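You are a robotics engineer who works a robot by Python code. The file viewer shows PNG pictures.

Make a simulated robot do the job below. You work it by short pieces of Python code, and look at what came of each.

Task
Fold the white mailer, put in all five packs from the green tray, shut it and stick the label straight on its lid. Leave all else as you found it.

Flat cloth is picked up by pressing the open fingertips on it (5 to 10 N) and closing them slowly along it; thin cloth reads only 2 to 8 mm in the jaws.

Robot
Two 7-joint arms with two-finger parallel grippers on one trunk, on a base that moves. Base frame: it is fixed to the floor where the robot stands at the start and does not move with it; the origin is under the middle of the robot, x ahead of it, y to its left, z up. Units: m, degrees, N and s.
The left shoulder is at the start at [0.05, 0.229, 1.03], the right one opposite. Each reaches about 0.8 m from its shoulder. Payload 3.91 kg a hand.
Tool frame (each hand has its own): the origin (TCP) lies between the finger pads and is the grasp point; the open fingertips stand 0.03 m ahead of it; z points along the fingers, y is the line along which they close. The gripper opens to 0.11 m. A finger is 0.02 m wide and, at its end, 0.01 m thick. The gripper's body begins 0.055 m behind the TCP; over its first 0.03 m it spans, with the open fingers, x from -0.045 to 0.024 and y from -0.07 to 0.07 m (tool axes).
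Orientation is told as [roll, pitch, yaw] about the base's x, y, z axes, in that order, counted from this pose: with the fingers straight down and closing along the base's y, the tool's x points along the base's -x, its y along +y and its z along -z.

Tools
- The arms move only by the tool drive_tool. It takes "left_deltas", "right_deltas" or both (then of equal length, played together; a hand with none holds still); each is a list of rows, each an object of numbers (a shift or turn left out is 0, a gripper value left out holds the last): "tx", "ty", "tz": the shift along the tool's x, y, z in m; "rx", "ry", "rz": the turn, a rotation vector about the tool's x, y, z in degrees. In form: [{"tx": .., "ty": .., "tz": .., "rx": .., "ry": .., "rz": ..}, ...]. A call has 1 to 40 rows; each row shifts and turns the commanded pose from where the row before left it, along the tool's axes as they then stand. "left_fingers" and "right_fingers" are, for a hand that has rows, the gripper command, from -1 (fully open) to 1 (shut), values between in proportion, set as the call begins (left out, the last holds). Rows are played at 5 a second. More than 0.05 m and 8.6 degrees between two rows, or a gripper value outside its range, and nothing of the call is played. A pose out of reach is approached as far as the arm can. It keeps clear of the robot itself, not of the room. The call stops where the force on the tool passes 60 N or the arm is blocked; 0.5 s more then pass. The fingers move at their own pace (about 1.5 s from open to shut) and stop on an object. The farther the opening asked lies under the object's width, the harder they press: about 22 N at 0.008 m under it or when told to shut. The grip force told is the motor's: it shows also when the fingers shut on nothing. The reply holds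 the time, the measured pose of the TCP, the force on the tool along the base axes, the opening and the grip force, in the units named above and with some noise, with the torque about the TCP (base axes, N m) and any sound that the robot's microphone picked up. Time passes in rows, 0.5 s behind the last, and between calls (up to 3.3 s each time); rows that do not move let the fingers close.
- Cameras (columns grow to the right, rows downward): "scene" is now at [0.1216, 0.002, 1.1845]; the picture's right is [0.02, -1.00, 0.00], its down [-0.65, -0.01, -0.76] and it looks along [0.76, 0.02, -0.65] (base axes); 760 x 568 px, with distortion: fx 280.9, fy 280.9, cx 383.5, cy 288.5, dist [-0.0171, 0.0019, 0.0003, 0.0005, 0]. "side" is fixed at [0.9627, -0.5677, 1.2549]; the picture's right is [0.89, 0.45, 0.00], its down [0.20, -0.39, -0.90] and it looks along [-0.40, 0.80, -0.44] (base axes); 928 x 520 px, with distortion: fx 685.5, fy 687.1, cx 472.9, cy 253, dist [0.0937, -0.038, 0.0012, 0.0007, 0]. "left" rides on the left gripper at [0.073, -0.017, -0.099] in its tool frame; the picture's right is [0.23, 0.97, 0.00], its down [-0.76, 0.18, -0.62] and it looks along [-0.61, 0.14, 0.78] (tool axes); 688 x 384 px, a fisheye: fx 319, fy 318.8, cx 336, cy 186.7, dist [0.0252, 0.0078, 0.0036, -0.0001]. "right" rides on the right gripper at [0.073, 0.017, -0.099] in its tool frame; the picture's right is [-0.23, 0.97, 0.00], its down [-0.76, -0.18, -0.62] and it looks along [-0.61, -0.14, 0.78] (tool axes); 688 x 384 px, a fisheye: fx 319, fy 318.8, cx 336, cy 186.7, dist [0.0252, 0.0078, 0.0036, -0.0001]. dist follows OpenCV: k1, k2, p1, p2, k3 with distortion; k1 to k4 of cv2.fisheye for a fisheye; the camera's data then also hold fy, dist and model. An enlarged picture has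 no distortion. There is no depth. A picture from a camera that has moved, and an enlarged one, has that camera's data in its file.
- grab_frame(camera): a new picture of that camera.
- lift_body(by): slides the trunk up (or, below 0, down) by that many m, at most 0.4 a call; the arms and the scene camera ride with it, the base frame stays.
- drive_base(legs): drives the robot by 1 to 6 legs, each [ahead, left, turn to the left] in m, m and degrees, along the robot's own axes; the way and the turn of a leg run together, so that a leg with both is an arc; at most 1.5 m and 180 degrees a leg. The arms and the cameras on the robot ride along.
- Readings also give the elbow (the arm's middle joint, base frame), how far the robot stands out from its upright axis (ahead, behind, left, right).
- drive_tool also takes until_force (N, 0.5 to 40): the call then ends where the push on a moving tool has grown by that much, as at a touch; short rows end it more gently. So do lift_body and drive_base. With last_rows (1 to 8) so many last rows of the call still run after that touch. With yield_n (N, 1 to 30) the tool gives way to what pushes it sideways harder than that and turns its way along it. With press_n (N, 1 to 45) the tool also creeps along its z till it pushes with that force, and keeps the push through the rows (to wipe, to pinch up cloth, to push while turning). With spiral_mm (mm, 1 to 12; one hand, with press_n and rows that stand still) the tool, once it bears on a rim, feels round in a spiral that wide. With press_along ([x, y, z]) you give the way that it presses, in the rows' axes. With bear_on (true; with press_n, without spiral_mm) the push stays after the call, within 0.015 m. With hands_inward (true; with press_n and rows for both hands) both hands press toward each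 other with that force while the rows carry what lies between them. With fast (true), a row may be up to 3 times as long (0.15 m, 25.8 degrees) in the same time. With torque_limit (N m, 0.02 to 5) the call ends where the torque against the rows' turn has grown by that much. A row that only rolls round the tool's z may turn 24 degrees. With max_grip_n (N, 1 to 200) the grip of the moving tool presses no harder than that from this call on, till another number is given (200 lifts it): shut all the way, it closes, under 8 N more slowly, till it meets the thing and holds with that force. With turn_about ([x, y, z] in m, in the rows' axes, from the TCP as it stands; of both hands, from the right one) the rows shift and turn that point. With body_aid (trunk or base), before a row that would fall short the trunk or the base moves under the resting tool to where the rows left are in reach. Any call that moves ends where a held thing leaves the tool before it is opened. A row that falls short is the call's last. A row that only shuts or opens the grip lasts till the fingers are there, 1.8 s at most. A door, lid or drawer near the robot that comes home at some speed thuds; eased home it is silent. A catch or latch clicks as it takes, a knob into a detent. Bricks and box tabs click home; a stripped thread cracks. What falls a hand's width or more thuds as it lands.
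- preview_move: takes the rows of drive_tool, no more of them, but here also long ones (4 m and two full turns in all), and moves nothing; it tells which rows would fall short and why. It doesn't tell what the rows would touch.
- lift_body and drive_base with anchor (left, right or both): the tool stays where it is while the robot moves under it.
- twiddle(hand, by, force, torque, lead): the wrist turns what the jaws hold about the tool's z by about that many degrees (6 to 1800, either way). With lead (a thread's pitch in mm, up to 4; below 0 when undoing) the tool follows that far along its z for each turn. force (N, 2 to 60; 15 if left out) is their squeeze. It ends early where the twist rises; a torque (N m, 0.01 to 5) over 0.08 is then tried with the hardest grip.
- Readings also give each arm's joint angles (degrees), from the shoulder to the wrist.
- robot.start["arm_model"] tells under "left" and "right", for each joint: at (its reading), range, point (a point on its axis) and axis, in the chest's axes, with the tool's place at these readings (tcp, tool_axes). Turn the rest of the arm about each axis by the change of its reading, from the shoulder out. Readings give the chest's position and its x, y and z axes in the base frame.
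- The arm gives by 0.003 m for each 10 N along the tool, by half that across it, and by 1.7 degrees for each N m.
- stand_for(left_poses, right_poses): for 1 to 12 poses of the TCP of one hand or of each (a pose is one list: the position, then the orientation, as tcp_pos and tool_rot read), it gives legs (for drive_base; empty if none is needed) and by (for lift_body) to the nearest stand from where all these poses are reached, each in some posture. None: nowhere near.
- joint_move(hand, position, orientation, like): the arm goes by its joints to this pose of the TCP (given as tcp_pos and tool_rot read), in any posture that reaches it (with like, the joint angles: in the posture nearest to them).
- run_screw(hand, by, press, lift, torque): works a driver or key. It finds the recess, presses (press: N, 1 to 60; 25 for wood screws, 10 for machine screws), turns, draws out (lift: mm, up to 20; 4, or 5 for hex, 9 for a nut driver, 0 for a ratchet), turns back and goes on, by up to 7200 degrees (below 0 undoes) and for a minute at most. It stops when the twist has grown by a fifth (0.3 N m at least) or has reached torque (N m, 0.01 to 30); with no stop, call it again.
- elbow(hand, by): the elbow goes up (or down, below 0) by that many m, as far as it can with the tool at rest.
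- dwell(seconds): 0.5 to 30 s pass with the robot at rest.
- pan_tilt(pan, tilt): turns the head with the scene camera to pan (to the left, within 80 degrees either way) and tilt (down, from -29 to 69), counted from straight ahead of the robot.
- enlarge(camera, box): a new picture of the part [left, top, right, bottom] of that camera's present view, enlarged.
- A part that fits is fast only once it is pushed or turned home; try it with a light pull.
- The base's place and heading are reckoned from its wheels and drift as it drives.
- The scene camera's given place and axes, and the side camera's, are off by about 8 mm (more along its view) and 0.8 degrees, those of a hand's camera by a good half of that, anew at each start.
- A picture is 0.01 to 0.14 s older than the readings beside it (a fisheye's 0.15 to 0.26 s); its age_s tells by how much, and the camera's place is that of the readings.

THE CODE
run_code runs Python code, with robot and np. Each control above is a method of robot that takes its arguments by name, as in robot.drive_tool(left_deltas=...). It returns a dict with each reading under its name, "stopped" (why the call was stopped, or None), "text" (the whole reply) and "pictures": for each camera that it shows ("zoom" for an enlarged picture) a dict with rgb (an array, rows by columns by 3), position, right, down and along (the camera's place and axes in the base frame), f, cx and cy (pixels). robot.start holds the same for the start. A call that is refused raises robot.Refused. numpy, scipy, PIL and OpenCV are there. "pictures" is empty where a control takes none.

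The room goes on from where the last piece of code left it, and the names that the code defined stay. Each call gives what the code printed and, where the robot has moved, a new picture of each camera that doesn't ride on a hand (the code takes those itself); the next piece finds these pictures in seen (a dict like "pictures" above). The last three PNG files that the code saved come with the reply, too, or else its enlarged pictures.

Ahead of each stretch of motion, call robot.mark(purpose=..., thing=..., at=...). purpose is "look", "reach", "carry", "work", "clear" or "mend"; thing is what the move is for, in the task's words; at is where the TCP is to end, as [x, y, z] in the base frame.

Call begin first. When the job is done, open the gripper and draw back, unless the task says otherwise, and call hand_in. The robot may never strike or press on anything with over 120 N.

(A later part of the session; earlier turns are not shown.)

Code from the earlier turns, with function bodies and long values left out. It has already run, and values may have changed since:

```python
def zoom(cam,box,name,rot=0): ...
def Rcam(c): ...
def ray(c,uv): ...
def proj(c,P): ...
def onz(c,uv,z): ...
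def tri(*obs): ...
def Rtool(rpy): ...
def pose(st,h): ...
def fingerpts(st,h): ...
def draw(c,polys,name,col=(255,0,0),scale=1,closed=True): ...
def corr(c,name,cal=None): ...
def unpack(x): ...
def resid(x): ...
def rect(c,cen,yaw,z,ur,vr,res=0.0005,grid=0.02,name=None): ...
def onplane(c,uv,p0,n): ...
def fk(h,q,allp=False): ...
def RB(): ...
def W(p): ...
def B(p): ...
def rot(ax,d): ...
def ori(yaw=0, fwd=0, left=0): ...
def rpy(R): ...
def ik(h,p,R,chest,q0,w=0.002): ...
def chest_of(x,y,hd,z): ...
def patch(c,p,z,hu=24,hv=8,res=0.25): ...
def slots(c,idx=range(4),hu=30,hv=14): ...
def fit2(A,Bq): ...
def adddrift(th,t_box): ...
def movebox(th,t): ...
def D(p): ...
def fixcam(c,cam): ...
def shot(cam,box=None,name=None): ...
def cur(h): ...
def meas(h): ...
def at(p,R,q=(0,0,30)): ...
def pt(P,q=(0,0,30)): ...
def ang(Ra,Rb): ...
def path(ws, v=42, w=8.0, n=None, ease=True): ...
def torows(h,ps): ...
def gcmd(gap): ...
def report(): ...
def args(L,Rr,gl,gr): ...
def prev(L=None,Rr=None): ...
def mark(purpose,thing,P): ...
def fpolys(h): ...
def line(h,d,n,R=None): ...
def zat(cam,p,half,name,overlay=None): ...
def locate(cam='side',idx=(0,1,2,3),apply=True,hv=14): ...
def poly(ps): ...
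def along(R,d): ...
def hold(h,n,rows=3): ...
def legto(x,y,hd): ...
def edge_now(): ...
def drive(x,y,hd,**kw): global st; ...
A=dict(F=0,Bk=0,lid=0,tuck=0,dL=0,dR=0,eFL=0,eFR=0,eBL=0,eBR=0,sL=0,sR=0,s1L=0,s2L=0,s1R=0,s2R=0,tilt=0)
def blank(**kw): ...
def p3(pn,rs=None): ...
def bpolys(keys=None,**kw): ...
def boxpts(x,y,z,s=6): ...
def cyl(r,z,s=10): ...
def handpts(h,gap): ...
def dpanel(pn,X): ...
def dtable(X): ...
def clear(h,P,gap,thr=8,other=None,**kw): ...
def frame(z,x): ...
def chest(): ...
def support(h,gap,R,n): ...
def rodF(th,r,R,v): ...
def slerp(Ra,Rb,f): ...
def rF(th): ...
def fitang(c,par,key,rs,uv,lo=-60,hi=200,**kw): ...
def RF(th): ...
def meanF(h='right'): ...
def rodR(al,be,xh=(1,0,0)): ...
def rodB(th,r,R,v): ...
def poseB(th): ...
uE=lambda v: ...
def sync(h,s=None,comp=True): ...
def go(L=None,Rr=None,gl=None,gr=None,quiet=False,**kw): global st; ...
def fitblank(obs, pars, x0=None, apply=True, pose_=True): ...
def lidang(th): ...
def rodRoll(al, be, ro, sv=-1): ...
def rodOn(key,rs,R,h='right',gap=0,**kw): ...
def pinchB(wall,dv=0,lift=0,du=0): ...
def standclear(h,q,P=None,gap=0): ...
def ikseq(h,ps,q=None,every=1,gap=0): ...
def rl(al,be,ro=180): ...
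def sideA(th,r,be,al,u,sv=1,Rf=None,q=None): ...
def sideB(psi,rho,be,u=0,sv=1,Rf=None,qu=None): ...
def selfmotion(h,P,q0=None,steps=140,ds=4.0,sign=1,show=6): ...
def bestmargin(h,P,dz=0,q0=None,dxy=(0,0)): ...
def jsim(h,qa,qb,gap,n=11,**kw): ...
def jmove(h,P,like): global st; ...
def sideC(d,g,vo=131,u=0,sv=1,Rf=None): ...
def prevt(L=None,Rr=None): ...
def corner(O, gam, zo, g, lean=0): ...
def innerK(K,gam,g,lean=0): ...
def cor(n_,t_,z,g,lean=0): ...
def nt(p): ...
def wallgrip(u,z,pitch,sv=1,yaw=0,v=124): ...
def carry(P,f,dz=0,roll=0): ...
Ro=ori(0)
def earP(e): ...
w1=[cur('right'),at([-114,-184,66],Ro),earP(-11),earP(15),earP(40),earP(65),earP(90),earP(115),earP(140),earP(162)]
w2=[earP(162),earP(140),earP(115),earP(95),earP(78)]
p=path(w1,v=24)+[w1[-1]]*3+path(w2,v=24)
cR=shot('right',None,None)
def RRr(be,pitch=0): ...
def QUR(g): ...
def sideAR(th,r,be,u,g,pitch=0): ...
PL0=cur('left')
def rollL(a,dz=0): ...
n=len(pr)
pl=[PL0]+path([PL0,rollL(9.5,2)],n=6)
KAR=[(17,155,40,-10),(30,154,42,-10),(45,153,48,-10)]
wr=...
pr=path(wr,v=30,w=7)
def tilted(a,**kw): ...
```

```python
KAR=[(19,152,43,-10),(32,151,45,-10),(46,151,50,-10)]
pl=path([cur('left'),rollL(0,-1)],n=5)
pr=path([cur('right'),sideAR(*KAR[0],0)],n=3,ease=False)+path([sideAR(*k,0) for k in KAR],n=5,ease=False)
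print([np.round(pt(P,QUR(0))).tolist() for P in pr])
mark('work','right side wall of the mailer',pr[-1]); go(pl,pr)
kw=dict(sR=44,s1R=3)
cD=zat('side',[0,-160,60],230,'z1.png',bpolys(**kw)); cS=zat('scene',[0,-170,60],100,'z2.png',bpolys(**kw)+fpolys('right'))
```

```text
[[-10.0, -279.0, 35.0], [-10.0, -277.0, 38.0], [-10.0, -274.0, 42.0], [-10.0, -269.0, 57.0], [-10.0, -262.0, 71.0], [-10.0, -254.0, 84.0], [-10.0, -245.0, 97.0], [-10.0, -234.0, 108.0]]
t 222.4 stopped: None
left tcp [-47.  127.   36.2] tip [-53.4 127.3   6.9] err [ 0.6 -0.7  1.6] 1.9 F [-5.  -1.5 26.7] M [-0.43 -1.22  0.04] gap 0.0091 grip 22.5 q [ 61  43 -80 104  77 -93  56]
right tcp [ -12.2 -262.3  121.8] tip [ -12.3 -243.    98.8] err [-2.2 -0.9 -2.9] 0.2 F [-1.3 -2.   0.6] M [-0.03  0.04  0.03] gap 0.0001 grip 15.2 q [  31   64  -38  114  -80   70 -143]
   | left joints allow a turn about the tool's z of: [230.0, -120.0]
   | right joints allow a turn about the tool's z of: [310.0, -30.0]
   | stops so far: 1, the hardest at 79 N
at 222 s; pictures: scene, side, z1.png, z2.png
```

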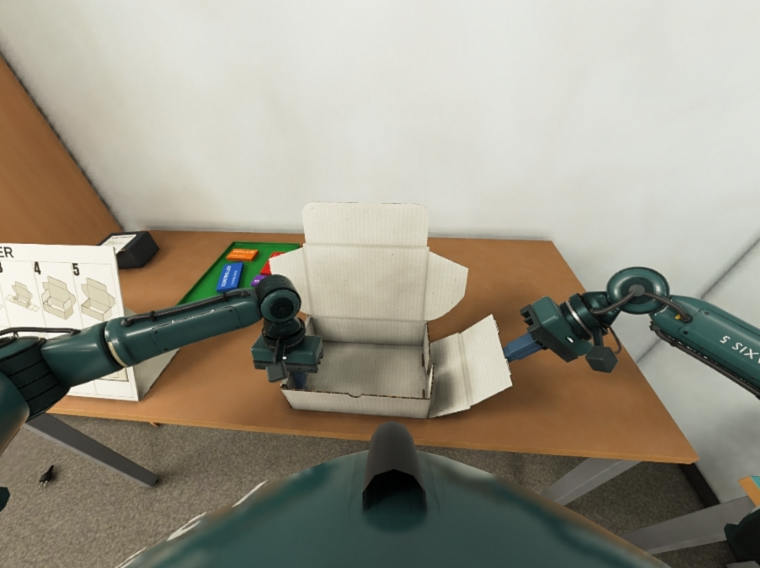

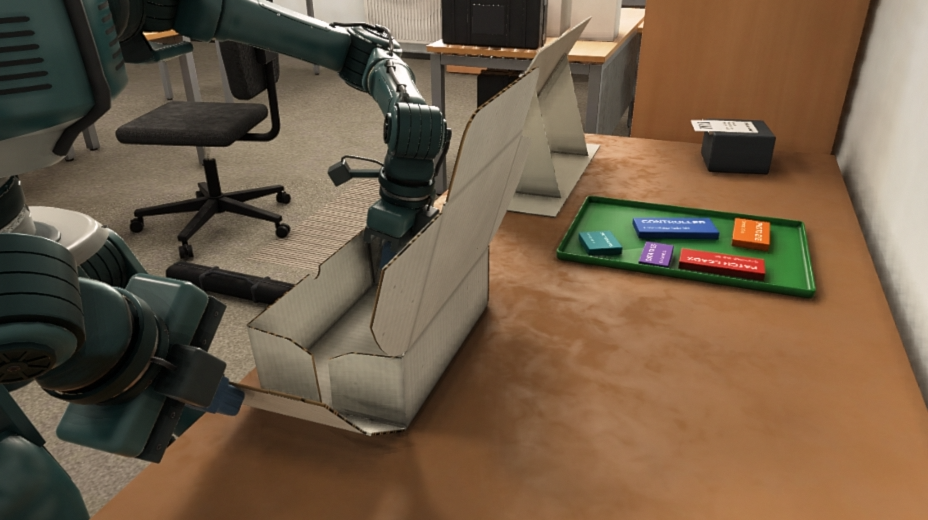

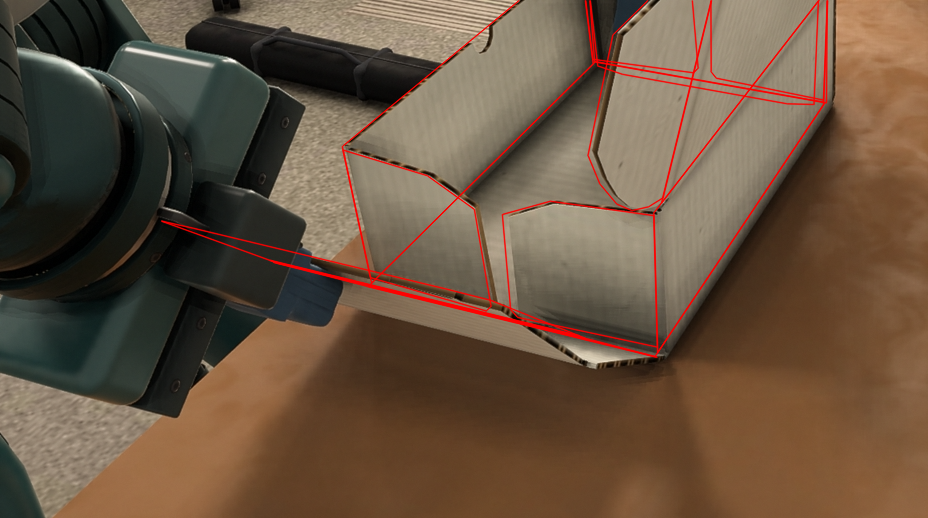

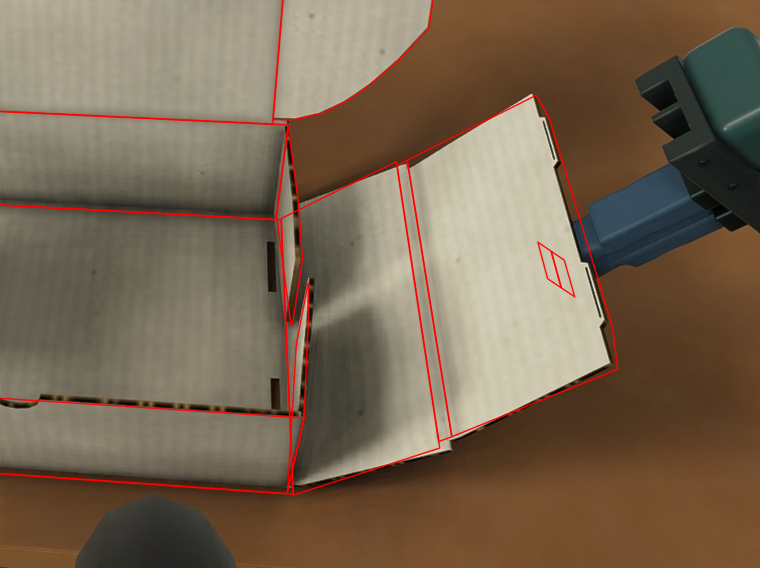

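```python
A.update(sR=36,s1R=10,s2R=10)
obs=[(cS,'sR',(82.5,-82),(451,451)),(cS,'sR',(82.5,82),(403,165)),(cS,'inR',(81,-76),(611,364)),(cS,'inR',(81,76),(534,96)),(cD,'sR',(82.5,82),(596,367)),(cD,'inR',(81,76),(503,308)),
     (cS,'base',(-82,-126),(294,487)),(cD,'base',(82.5,-127),(667,357)),(cS,'base',(43,-121),(271,267),1.5),(cS,'base',(-26,-121),(275,379),1.5)]
fitblank(obs,['sR','s1R','s2R'],apply=False)
c1=zat('scene',[-5,-130,8],35,'z1.png'); cR=shot('right',None,None); draw(cR,bpolys(['F','eFR','eBR','sR','inR']),'z3.png',scale=1.5);
c2=zat('side',[30,-130,15],80,'z2.png')
```

```text
[2.4 0.  0.4] {'sR': 36.5, 's1R': -17.9, 's2R': 36.4} res mm [ 0.3 -1.1  0.6  0.4  0.9  0.1 -1.6 -1.1 -0.9 -0.4 -0.3  0.8 -1.9  0.3 -1.1 -0.1  0.  -0.3  0.5 -0.4]
at 222 s; pictures: z1.png, z3.png, z2.png
```

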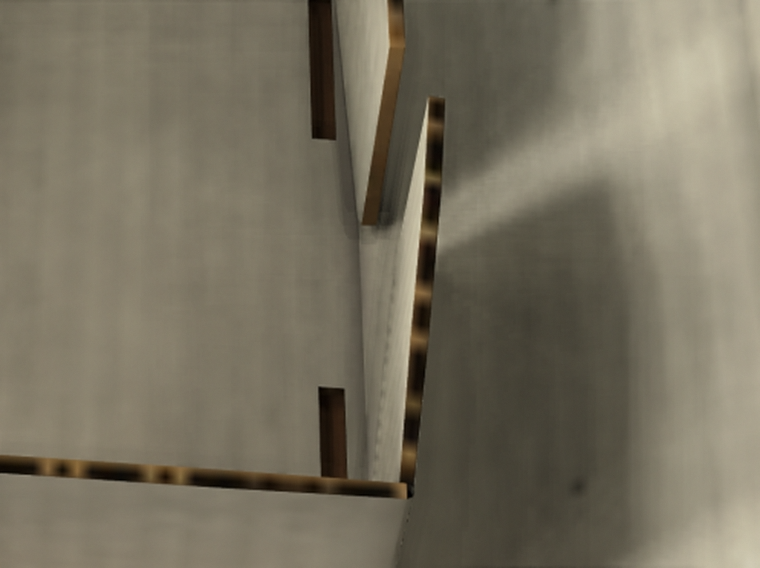

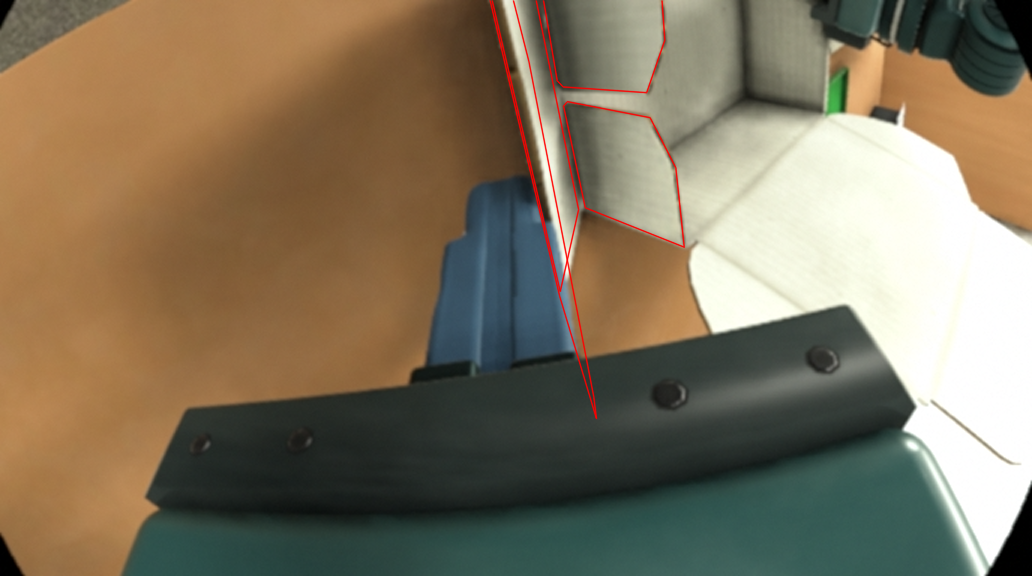

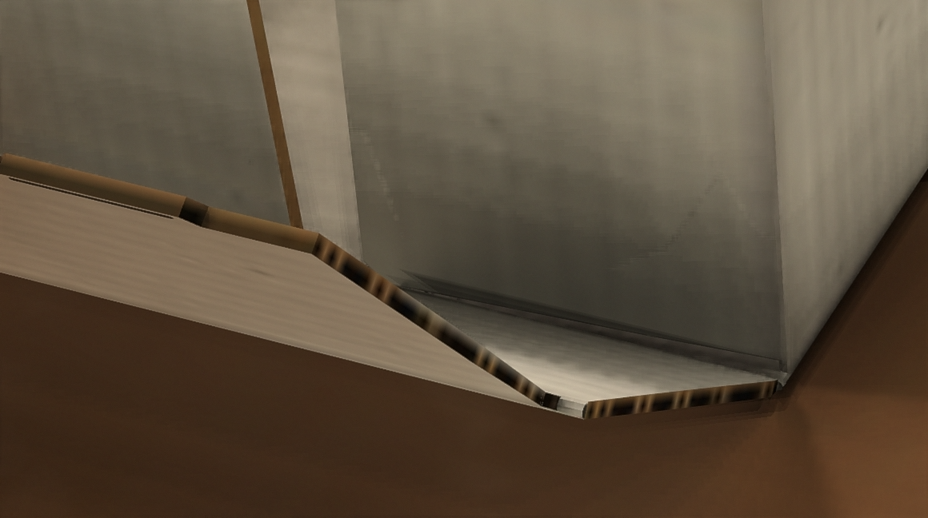

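```python
A.update(sR=36,s1R=10,s2R=8.5)
obs+= [(c1,'eFR',(64.5,77),(436,98)),(c1,'F',(82.5,-124.5),(408,490)),(c1,'eBR',(7.5,77),(371,224)),(c1,'eBR',(64.5,77),(396,46)),(c1,'base',(26,-121),(323,139),1.5),(c1,'base',(-26,-121),(331,388),1.5)]
fitblank(obs,['sR','s2R','F','eFR','Bk','eBR'],apply=True)
b=blank(); o,e1,e2,_=b['sR']; n=np.cross(e1,e2); n*=np.sign(n[2])
for k in('eFR','eBR'):
    p=p3(b[k],(3.5,73.5))[0]+[0,-1.5,0]; print(k,np.round(p,1),'gap to the wall',round((p-o)@n-1.5,1))
print(np.round(pt(meas('right'),QUR(0)),1))
```

```text
[2.7 0.5 0.4] {'sR': 36.1, 's2R': 7.1, 'F': 86.4, 'eFR': 83.0, 'Bk': 89.9, 'eBR': 86.9} res mm [-0.  -0.9  0.6  0.8  1.4 -0.3 -1.  -1.6 -1.  -0.  -0.7  0.3 -2.5  0.2 -0.9 -0.3 -0.4 -0.4 -0.  -0.5 -0.   0.2  1.1 -0.1 -0.4 -0.   0.4  0.  -0.3  0.1  0.2
 -0.2]
eFR [  -8.9 -135.     9.6] gap to the wall 0.6
eBR [   7.6 -129.9    5.2] gap to the wall 0.0
[ -16.4 -235.7  105.2]
at 222 s; pictures: none, as the robot has not moved
```

```python
pr=path([cur('right'),sideAR(54,143,56,-14,0),sideAR(62,139,62,-14,0)],v=12,w=4)
mark('work','right side wall of the mailer',pr[-1]); go(None,pr,until_force=9)
kw=dict(sR=52,s1R=12,s2R=10)
cD=zat('side',[0,-160,60],170,'z1.png',bpolys(**kw)); cS=zat('scene',[0,-150,50],70,'z2.png',bpolys(**kw))
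```

```text
t 224.8 stopped: None
left tcp [-48.8 126.8  36.2] tip [-55.2 127.2   6.9] err [ 0.7 -0.7  1.6] 1.9 F [-4.9 -0.7 26.7] M [-0.51 -1.14  0.07] gap 0.0091 grip 22.2 q [ 61  43 -80 104  77 -93  56]
right tcp [ -14.7 -221.4  143.9] tip [ -14.7 -207.3  117.4] err [-0.7 -4.4 -1.4] 0.1 F [-0.1 -3.5  5. ] M [ 0.   -0.06  0.01] gap 0.0001 grip 15.0 q [  44   54  -45  118  -94   83 -124]
   | right joints allow a turn about the tool's z of: [300.0, -40.0]
   | stops so far: 1, the hardest at 79 N
at 225 s; pictures: scene, side, z1.png, z2.png
```

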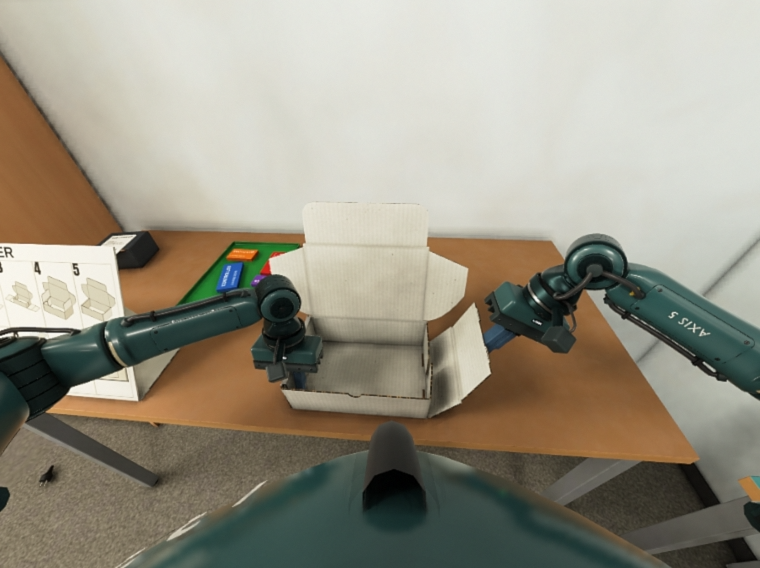

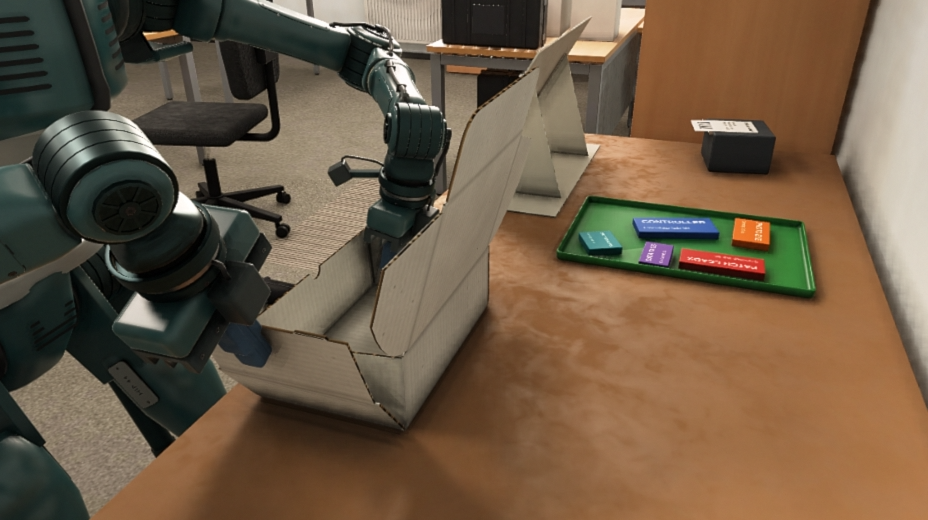

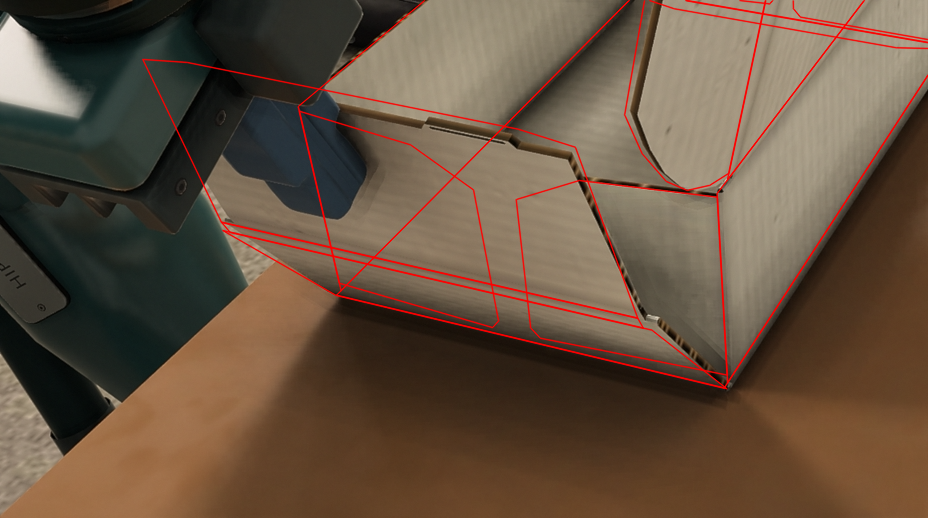

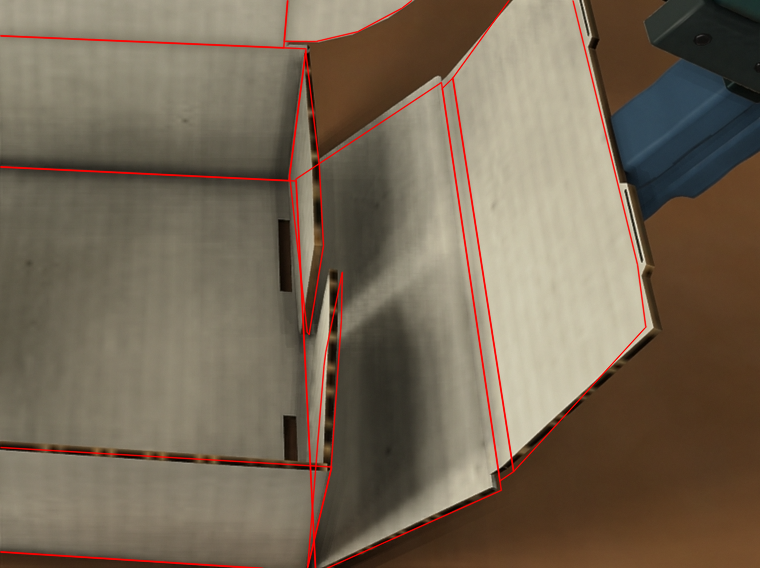

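```python
G=70; c0=cur('right'); c1=sideAR(90,154,74,-18,G)
pr=path([c0,(c0[0]+(c1[0]-c0[0])*0.3+[0,-2,7],slerp(c0[1],c1[1],0.3)),c1],n=6,ease=False)
print([np.round(pt(P,QUR(min(G,73*0.2*(i+1))))).tolist() for i,P in enumerate(pr)])
mark('work','right side wall of the mailer',pr[-1]); go(None,pr,gr=G)
kw=dict(sR=83,s1R=8,s2R=7,eFR=88,eBR=89)
cD=zat('side',[0,-130,90],170,'z1.png',bpolys(**kw)); cS=zat('scene',[0,-130,80],80,'z2.png',bpolys(**kw))
```

```text
[[-15.0, -184.0, 135.0], [-15.0, -172.0, 144.0], [-16.0, -160.0, 149.0], [-17.0, -148.0, 154.0], [-17.0, -136.0, 156.0], [-18.0, -129.0, 156.0]]
t 226.5 stopped: None
left tcp [-48.8 126.9  36.2] tip [-55.1 127.3   6.9] err [ 0.7 -0.6  1.6] 1.8 F [-4.6 -0.8 26. ] M [-0.43 -1.16  0.05] gap 0.0091 grip 21.8 q [ 61  43 -80 104  77 -93  56]
right tcp [ -17.  -182.   168.7] tip [ -17.  -173.9  139.8] err [ 1.  -1.5 -3.2] 0.4 F [ 0.6 -1.6 -0.3] M [ 0.02 -0.01 -0.01] gap 0.0697 grip 0.1 q [  57   43  -52  118 -100   98 -111]
   | right joints allow a turn about the tool's z of: [280.0, -60.0]
   | stops so far: 1, the hardest at 79 N
at 227 s; pictures: scene, side, z1.png, z2.png
```

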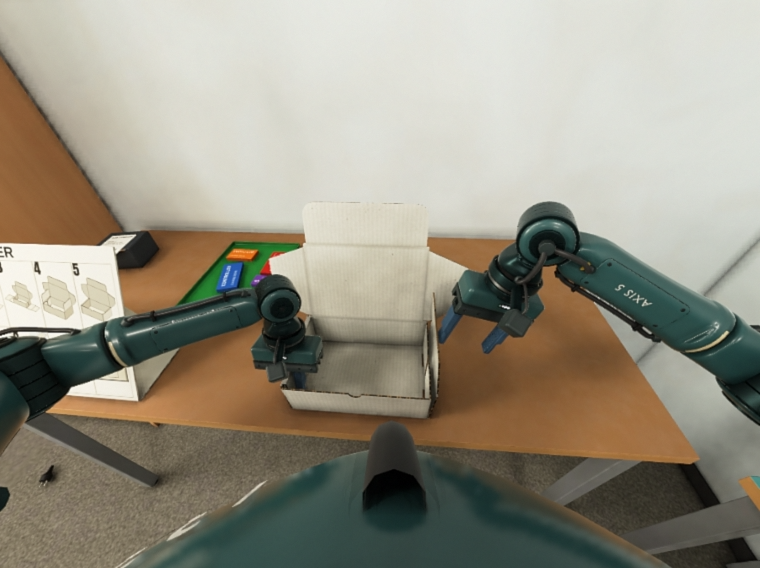

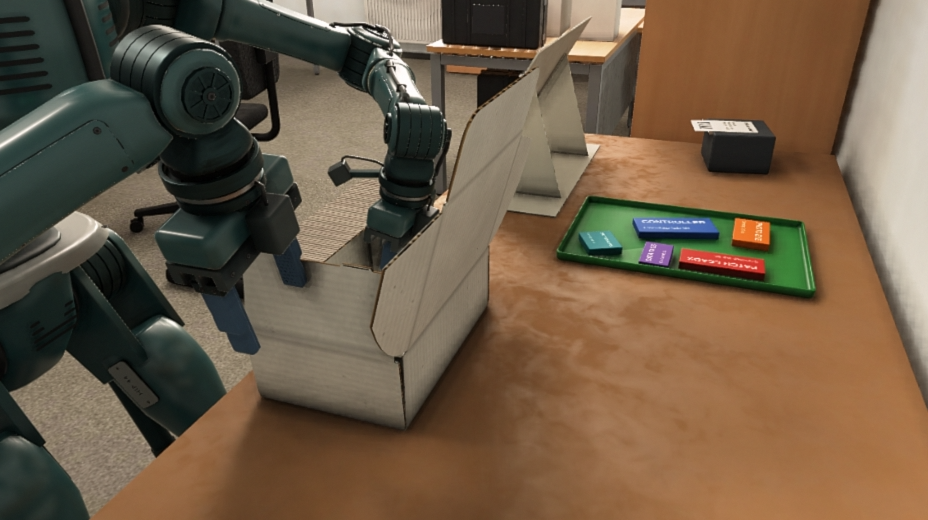

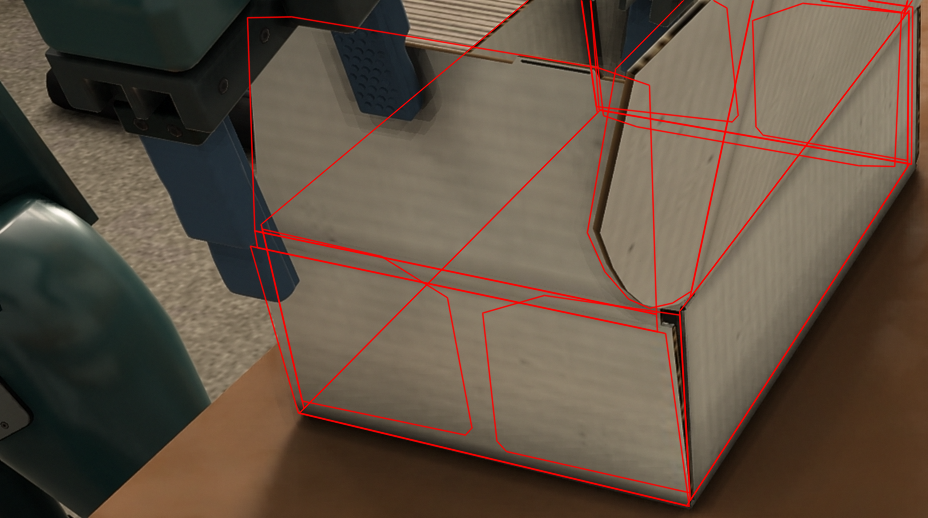

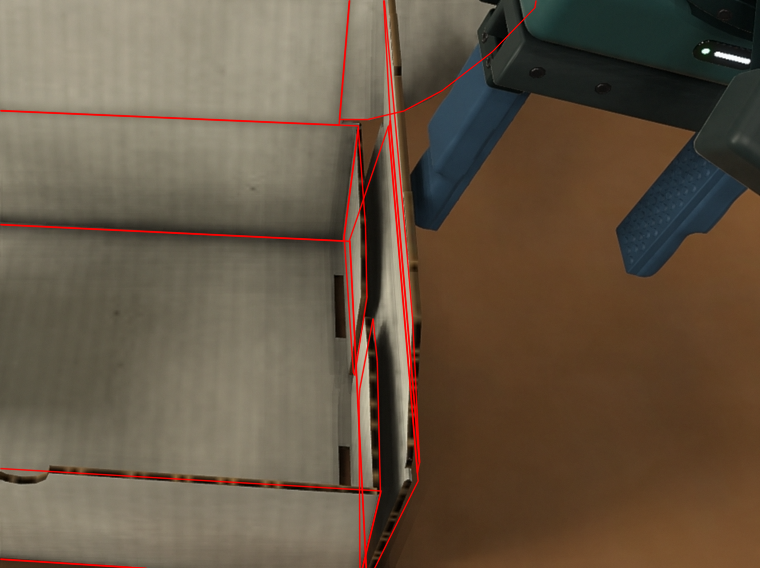

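```python
A.update(eFR=89,eBR=89,sR=88)
def sideBR(psi,rho,be,u,pitch):
    t=np.radians(psi); p=[u,-(124+5*np.cos(t)-rho*np.sin(t)),85+rho*np.cos(t)+1.5*np.sin(t)]
    return at(p,RRr(be,pitch),(-10,G/2+10,30))
def sideCR(z,g,vo,u=-33,pitch=18): return at([u,-(vo-g/2),z],RRr(90,pitch))
KBR=[(22,71,79,-12,4),(45,71,84,-16,9),(68,71,89,-20,14),(90,71,90,-23,18)]
pB=path([cur('right')]+[sideBR(*k) for k in KBR],v=16,w=5)
for k in KBR: print(k,clear('right',sideBR(*k),G,sR=90,s1R=k[0]*0.6,s2R=k[0]*0.4,other=(meas('left'),9),thr=12))
print(clear('right',sideCR(10,10,129),10,sR=90,s1R=90,s2R=90,thr=15))
ikseq('right',pB+path([pB[-1],sideCR(46,G,131),sideCR(12,10,129)],v=15),every=3)
mark('work','right inner wall of the mailer',pB[-1]); go(None,pB)
kw=dict(sR=90,s1R=50,s2R=40)
cD=zat('side',[60,-120,84],70,'z1.png'); cS=zat('scene',[-10,-100,70],80,'z2.png',bpolys(**kw))
cR=shot('right',None,None); draw(cR,bpolys(['F','sR','inR','stR'],**kw)+fpolys('right'),'z3.png',scale=1.5);
```

```text
(22, 71, 79, -12, 4) ['f+/inR 0']
(45, 71, 84, -16, 9) ['f+/inR 0']
(68, 71, 89, -20, 14) ['f+/inR 0']
(90, 71, 90, -23, 18) ['f-/eFR 10', 'f-/sR 5', 'f-/stR 5', 'f-/inR 11', 'f+/inR 0']
['f-/base 4', 'f-/eFR 2', 'f-/eBR 8', 'f-/sR 0', 'f-/stR 1', 'f-/inR 7', 'f-/table 7', 'f+/base 4', 'f+/eFR 5', 'f+/eBR 10', 'f+/sR 7', 'f+/stR 2', 'f+/inR 0', 'f+/table 7', 'body/eBR 1', 'body/sR 0', 'body/stR 0', 'body/inR 0']
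0 [  58   40  -54  117 -100  100 -108] 0.0 stand 999
3 [  63   29  -59  108  -99  107 -103] 0.0 stand 999
6 [  64   20  -65   97  -98  111 -103] 0.0 stand 999
9 [  62   18  -67   93  -99  109 -106] 0.0 stand 999
12 [  59   18  -69   91 -102  106 -108] 0.0 stand 999
15 [  56   22  -70   91 -104  103 -112] 0.0 stand 999
16 [  56   23  -70   92 -104  102 -112] 0.0 stand 999
least to the stand 999
t 228.6 stopped: None
left tcp [-48.7 126.9  36.2] tip [-55.  127.3   6.9] err [ 0.8 -0.6  1.6] 1.8 F [-5.1 -1.3 25.1] M [-0.4  -1.15  0.01] gap 0.0091 grip 22.5 q [ 62  43 -80 105  78 -94  57]
right tcp [ -23.7 -101.2  115.7] tip [ -33.2 -101.3   87.2] err [-0.5 -3.2 -2.4] 0.4 F [ 1.6 -0.5  2.1] M [ 0.03 -0.01 -0.04] gap 0.0698 grip 0.1 q [  72   22  -79   93  -88  100 -105]
   | right joints allow a turn about the tool's z of: [280.0, -60.0]
   | stops so far: 1, the hardest at 79 N
at 229 s; pictures: scene, side, z1.png, z2.png, z3.png
```

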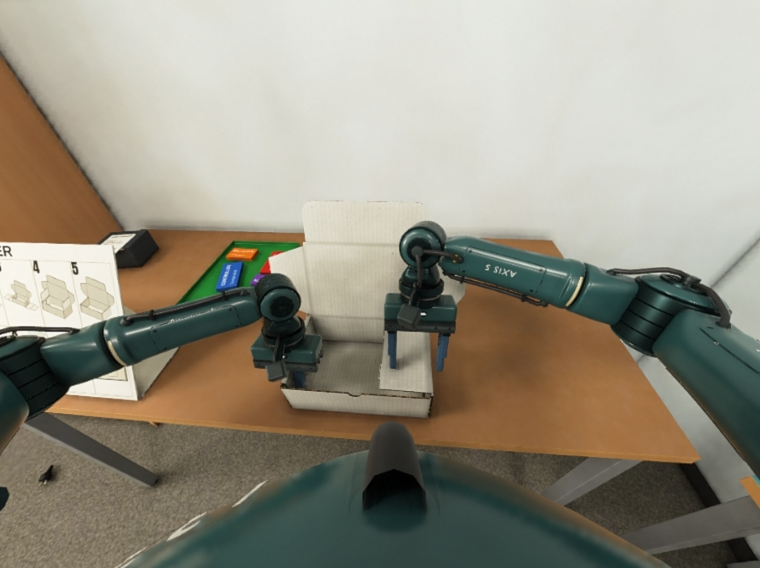

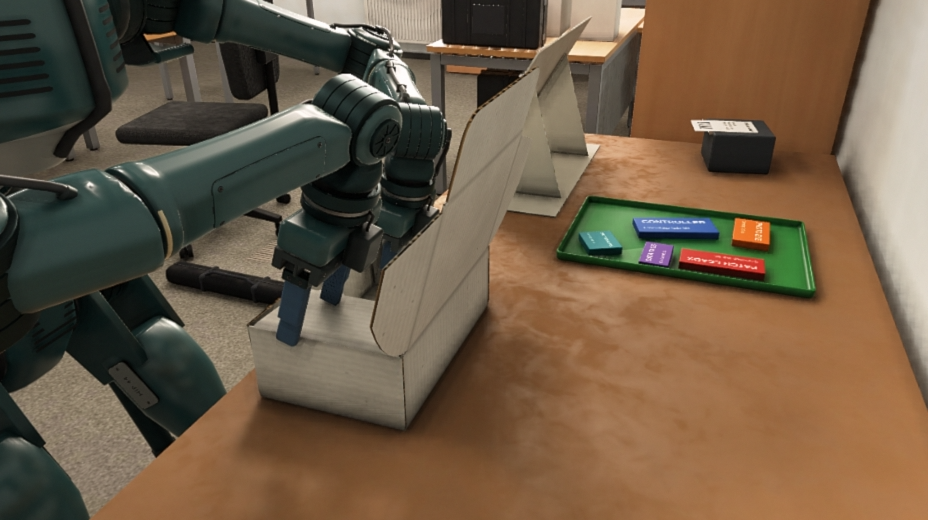

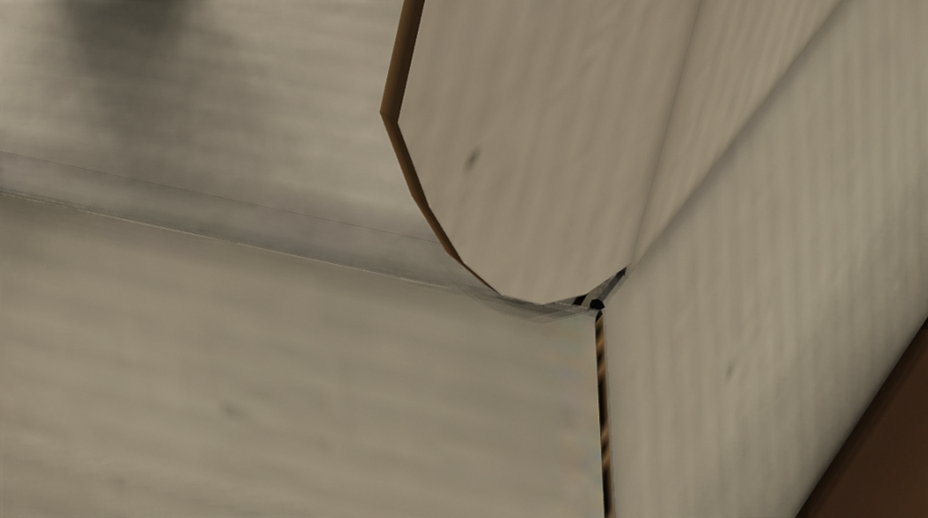

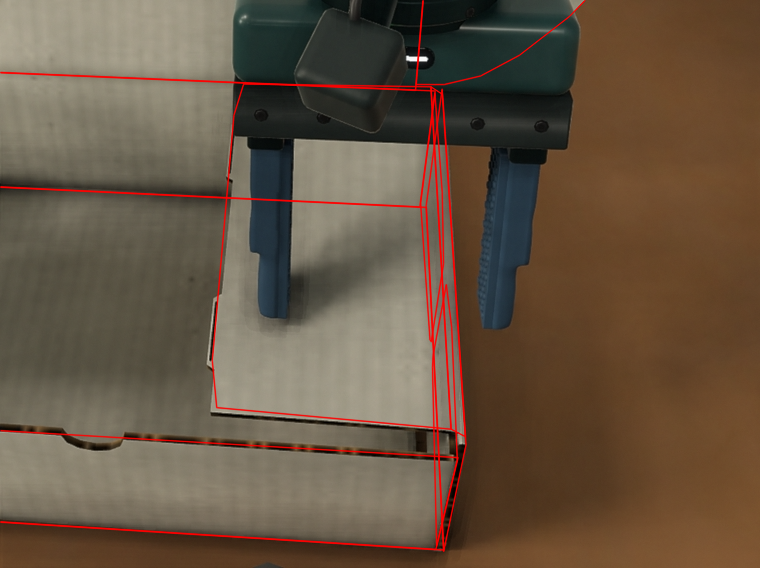

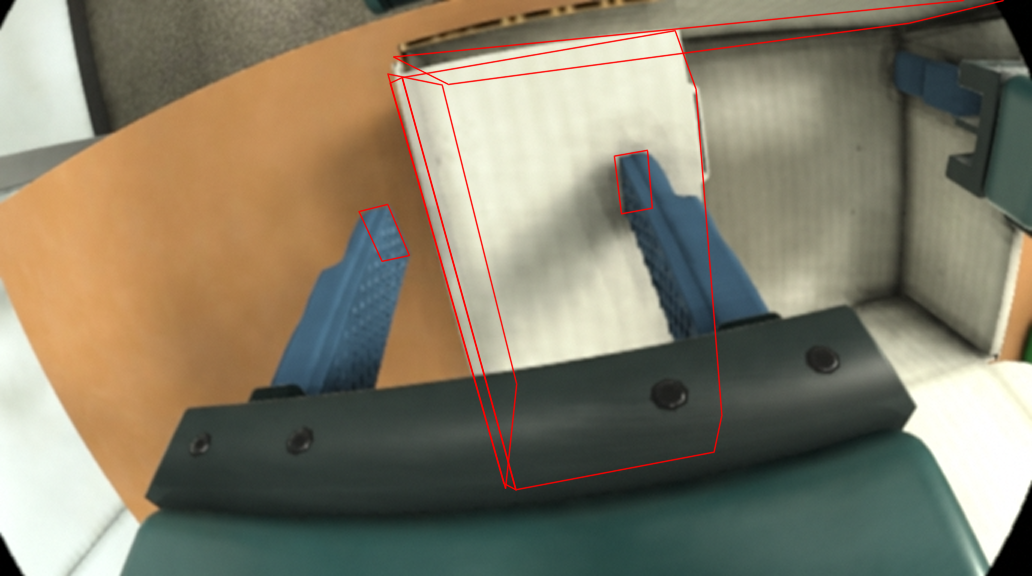

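```python
pC=path([cur('right'),sideCR(72,G,131),sideCR(50,G,129.5)],v=10)
mark('work','right inner wall of the mailer',pC[-1]); go(None,pC,until_force=13)
kw=dict(sR=90,s1R=65,s2R=60)
cS=zat('scene',[-10,-100,60],80,'z2.png',bpolys(**kw)); c2=zat('scene',[-80,-124,84],22,'z1.png')
```

```text
t 230.7 stopped: None
left tcp [-48.7 126.9  36.2] tip [-55.  127.3   6.9] err [ 0.8 -0.6  1.6] 1.8 F [-4.9 -0.1 25.5] M [-0.44 -1.18  0.03] gap 0.0091 grip 21.9 q [ 62  43 -80 105  78 -94  57]
right tcp [-24.8 -96.8  76.8] tip [-34.2 -96.7  48.3] err [-1.1 -2.3 -1.7] 0.4 F [0.1 0.6 1.7] M [0.08 0.02 0.  ] gap 0.0704 grip 0.1 q [  69   21  -81   91  -92   97 -107]
   | right joints allow a turn about the tool's z of: [280.0, -60.0]
   | stops so far: 1, the hardest at 79 N
at 231 s; pictures: scene, side, z2.png, z1.png
```

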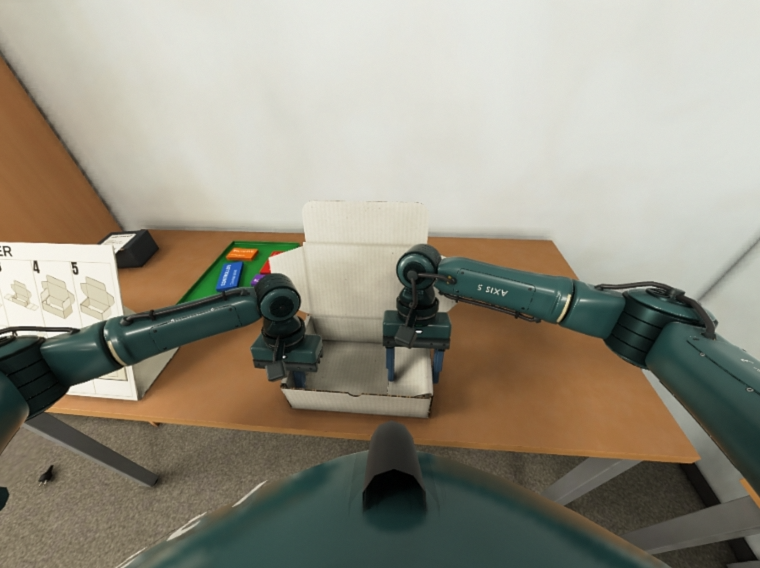

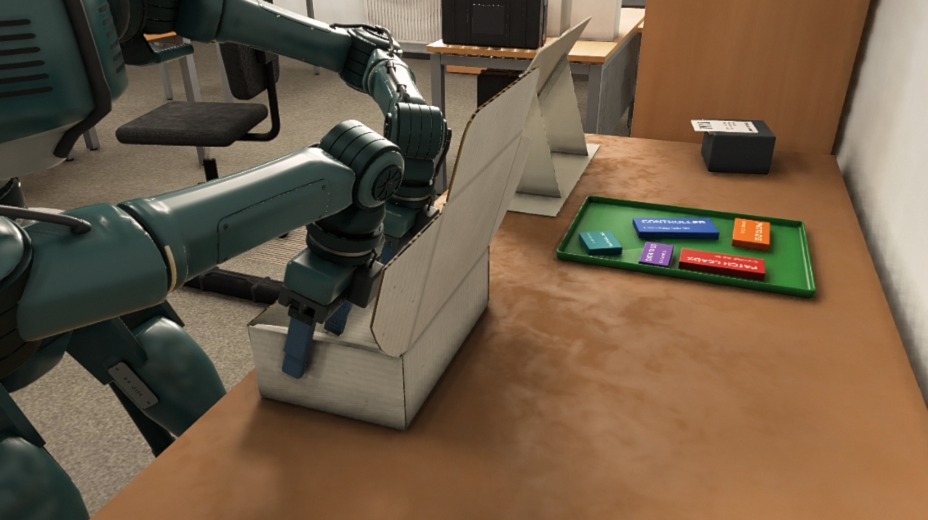

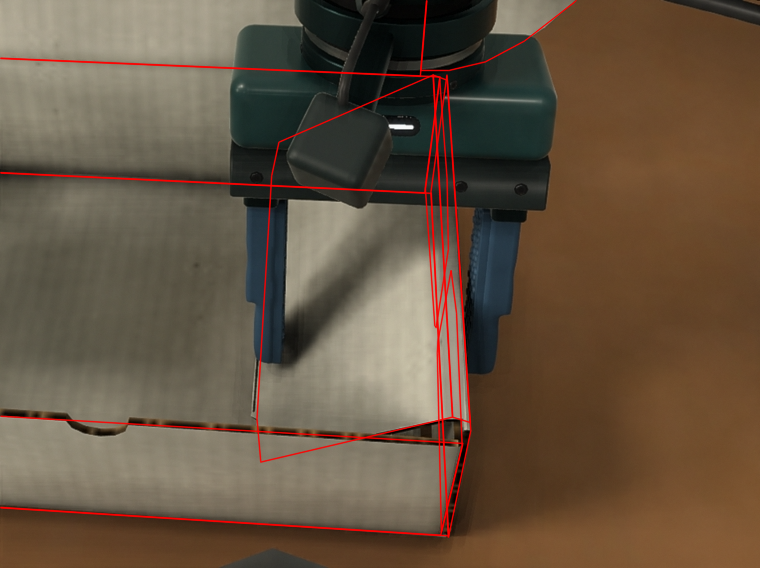

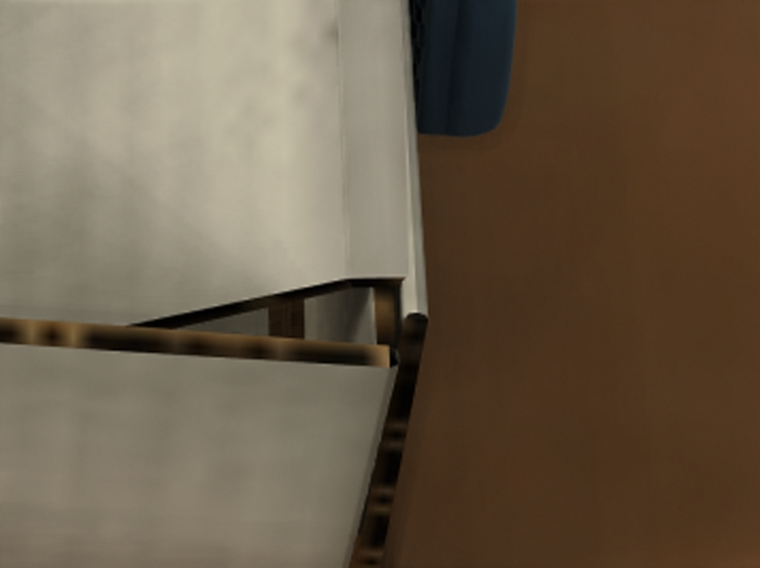

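```python
c0=cur('right'); c1=sideCR(21,10,127.5)
pC=[(c0[0]+(c1[0]-c0[0])*np.array([f,f,fz]),c1[1]) for f,fz in((0.25,0.25),(0.52,0.5),(0.78,0.75),(0.95,0.95),(1,1),(1,1),(1,1))]
mark('work','right inner wall of the mailer',pC[-1]); go(None,pC,gr=0)
cS=zat('scene',[-10,-110,50],60,'z2.png'); c2=zat('scene',[-80,-124,84],22,'z1.png')
cL=zat('left',[20,-121,10],60,'z3.png')
```

```text
t 232.1 stopped: None
left tcp [-48.7 126.9  36.2] tip [-55.  127.3   6.9] err [ 0.8 -0.6  1.6] 1.8 F [-1.7 -2.  25. ] M [-0.41 -1.07  0.05] gap 0.0091 grip 22.5 q [ 62  42 -80 104  78 -94  56]
right tcp [ -25.6 -117.1   56.2] tip [ -35.  -116.2   27.7] err [-1.9  5.4  6.7] 1.9 F [-3.7 10.2 24.1] M [ 0.56  0.04 -0.07] gap 0.0225 grip 22.7 q [  66   26  -81   93  -93   94 -110]
   | left_mean force: [-1.57, -3.06, 25.03]
   | right_mean force: [-4.69, 9.94, 22.9]
   | right joints allow a turn about the tool's z of: [280.0, -60.0]
   | stops so far: 1, the hardest at 79 N
at 232 s; pictures: scene, side, z2.png, z1.png, z3.png
```

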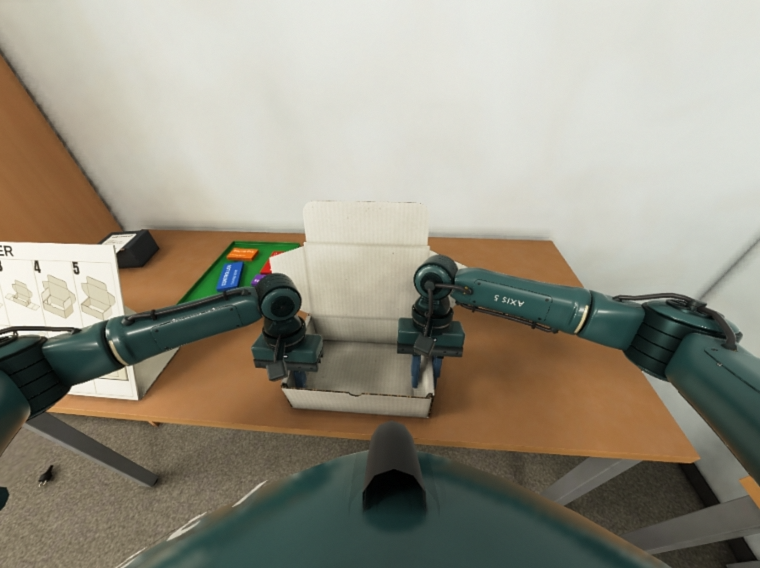

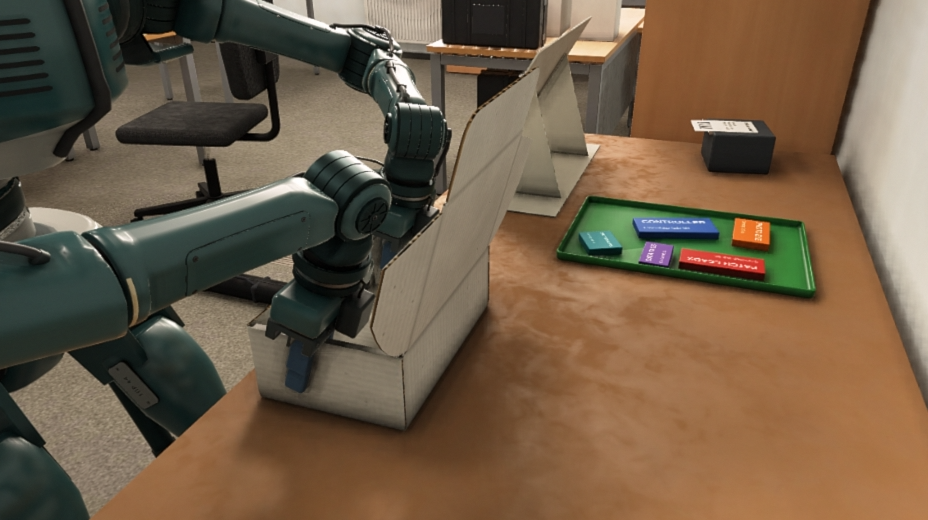

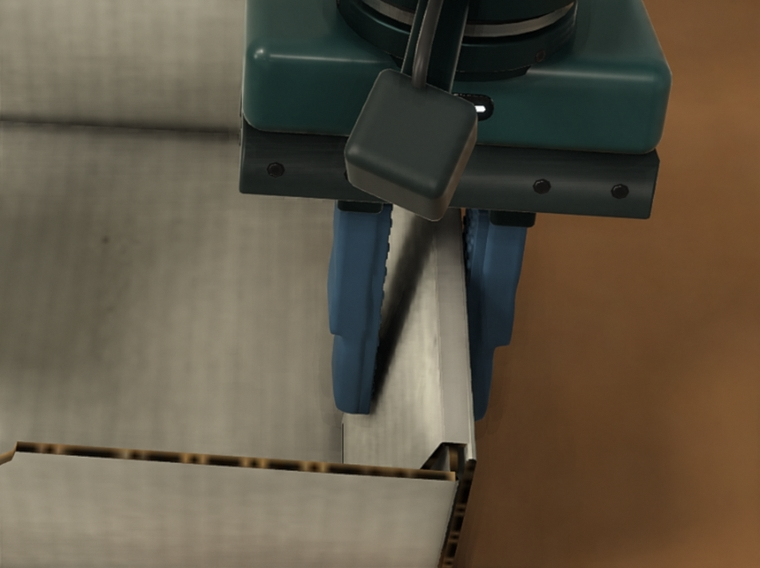

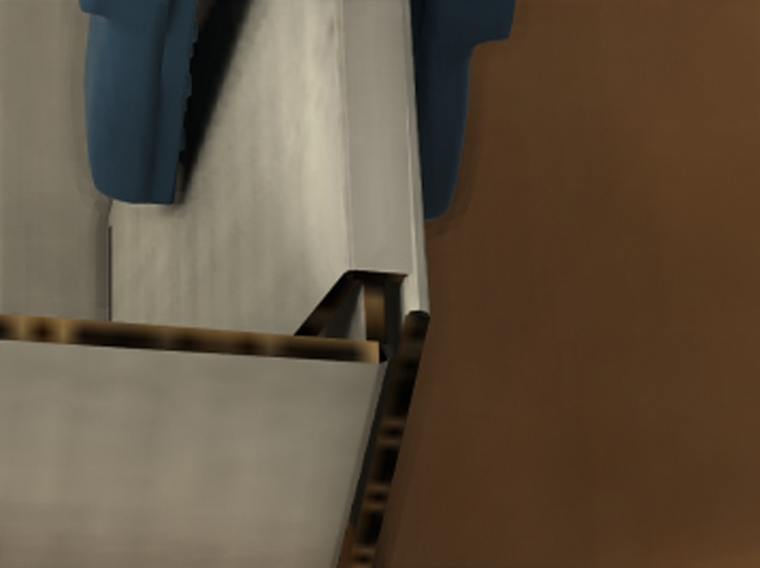

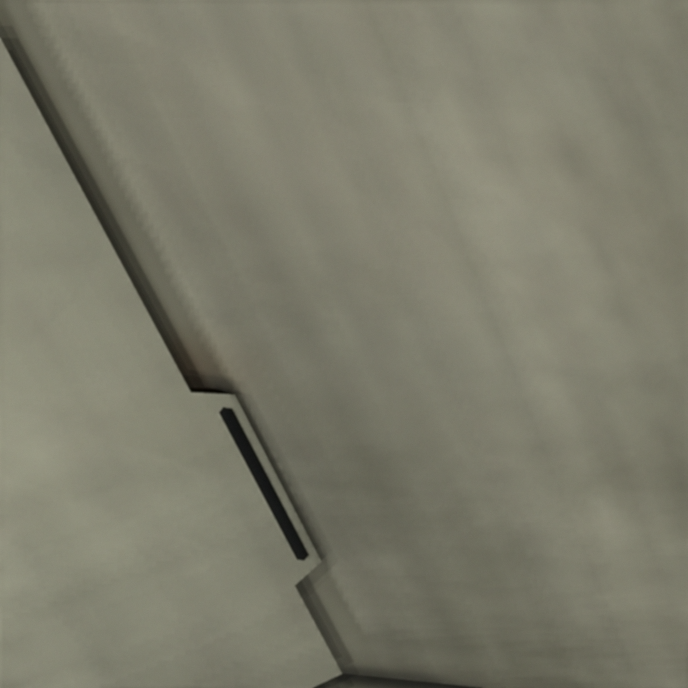

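```python
m=meas('right'); tip=pt(m); c0=cur('right'); Rr=rot('u',3)
P1=at([-34,-122,tip[2]+1],Rr@c0[1]); print(np.round(P1[1][:,2],2))
mark('work','right inner wall of the mailer',P1); go(None,path([c0,P1],n=3,ease=False)+[P1]*2)
cL=zat('left',[20,-121,10],60,'z3.png'); c2=zat('scene',[-80,-124,84],22,'z1.png')
```

```text
[-0.31  0.05 -0.95]
t 233.3 stopped: None
left tcp [-48.6 126.8  36.2] tip [-54.9 127.3   6.9] err [ 0.9 -0.7  1.6] 1.8 F [-4.3 -1.8 25.8] M [-0.44 -1.07  0.03] gap 0.0091 grip 21.7 q [ 62  43 -80 105  78 -94  57]
right tcp [ -27.4 -124.4   58.7] tip [ -36.8 -122.5   30.3] err [-2.7 -1.   1.5] 0.9 F [2.  6.2 6.4] M [ 0.29 -0.08 -0.07] gap 0.0149 grip 22.1 q [  66   27  -81   95  -93   93 -111]
   | left_mean force: [-4.3, -2.57, 25.36]
   | right_mean force: [1.19, 7.08, 6.06]
   | right joints allow a turn about the tool's z of: [280.0, -60.0]
   | stops so far: 1, the hardest at 79 N
at 233 s; pictures: scene, side, z3.png, z1.png
```

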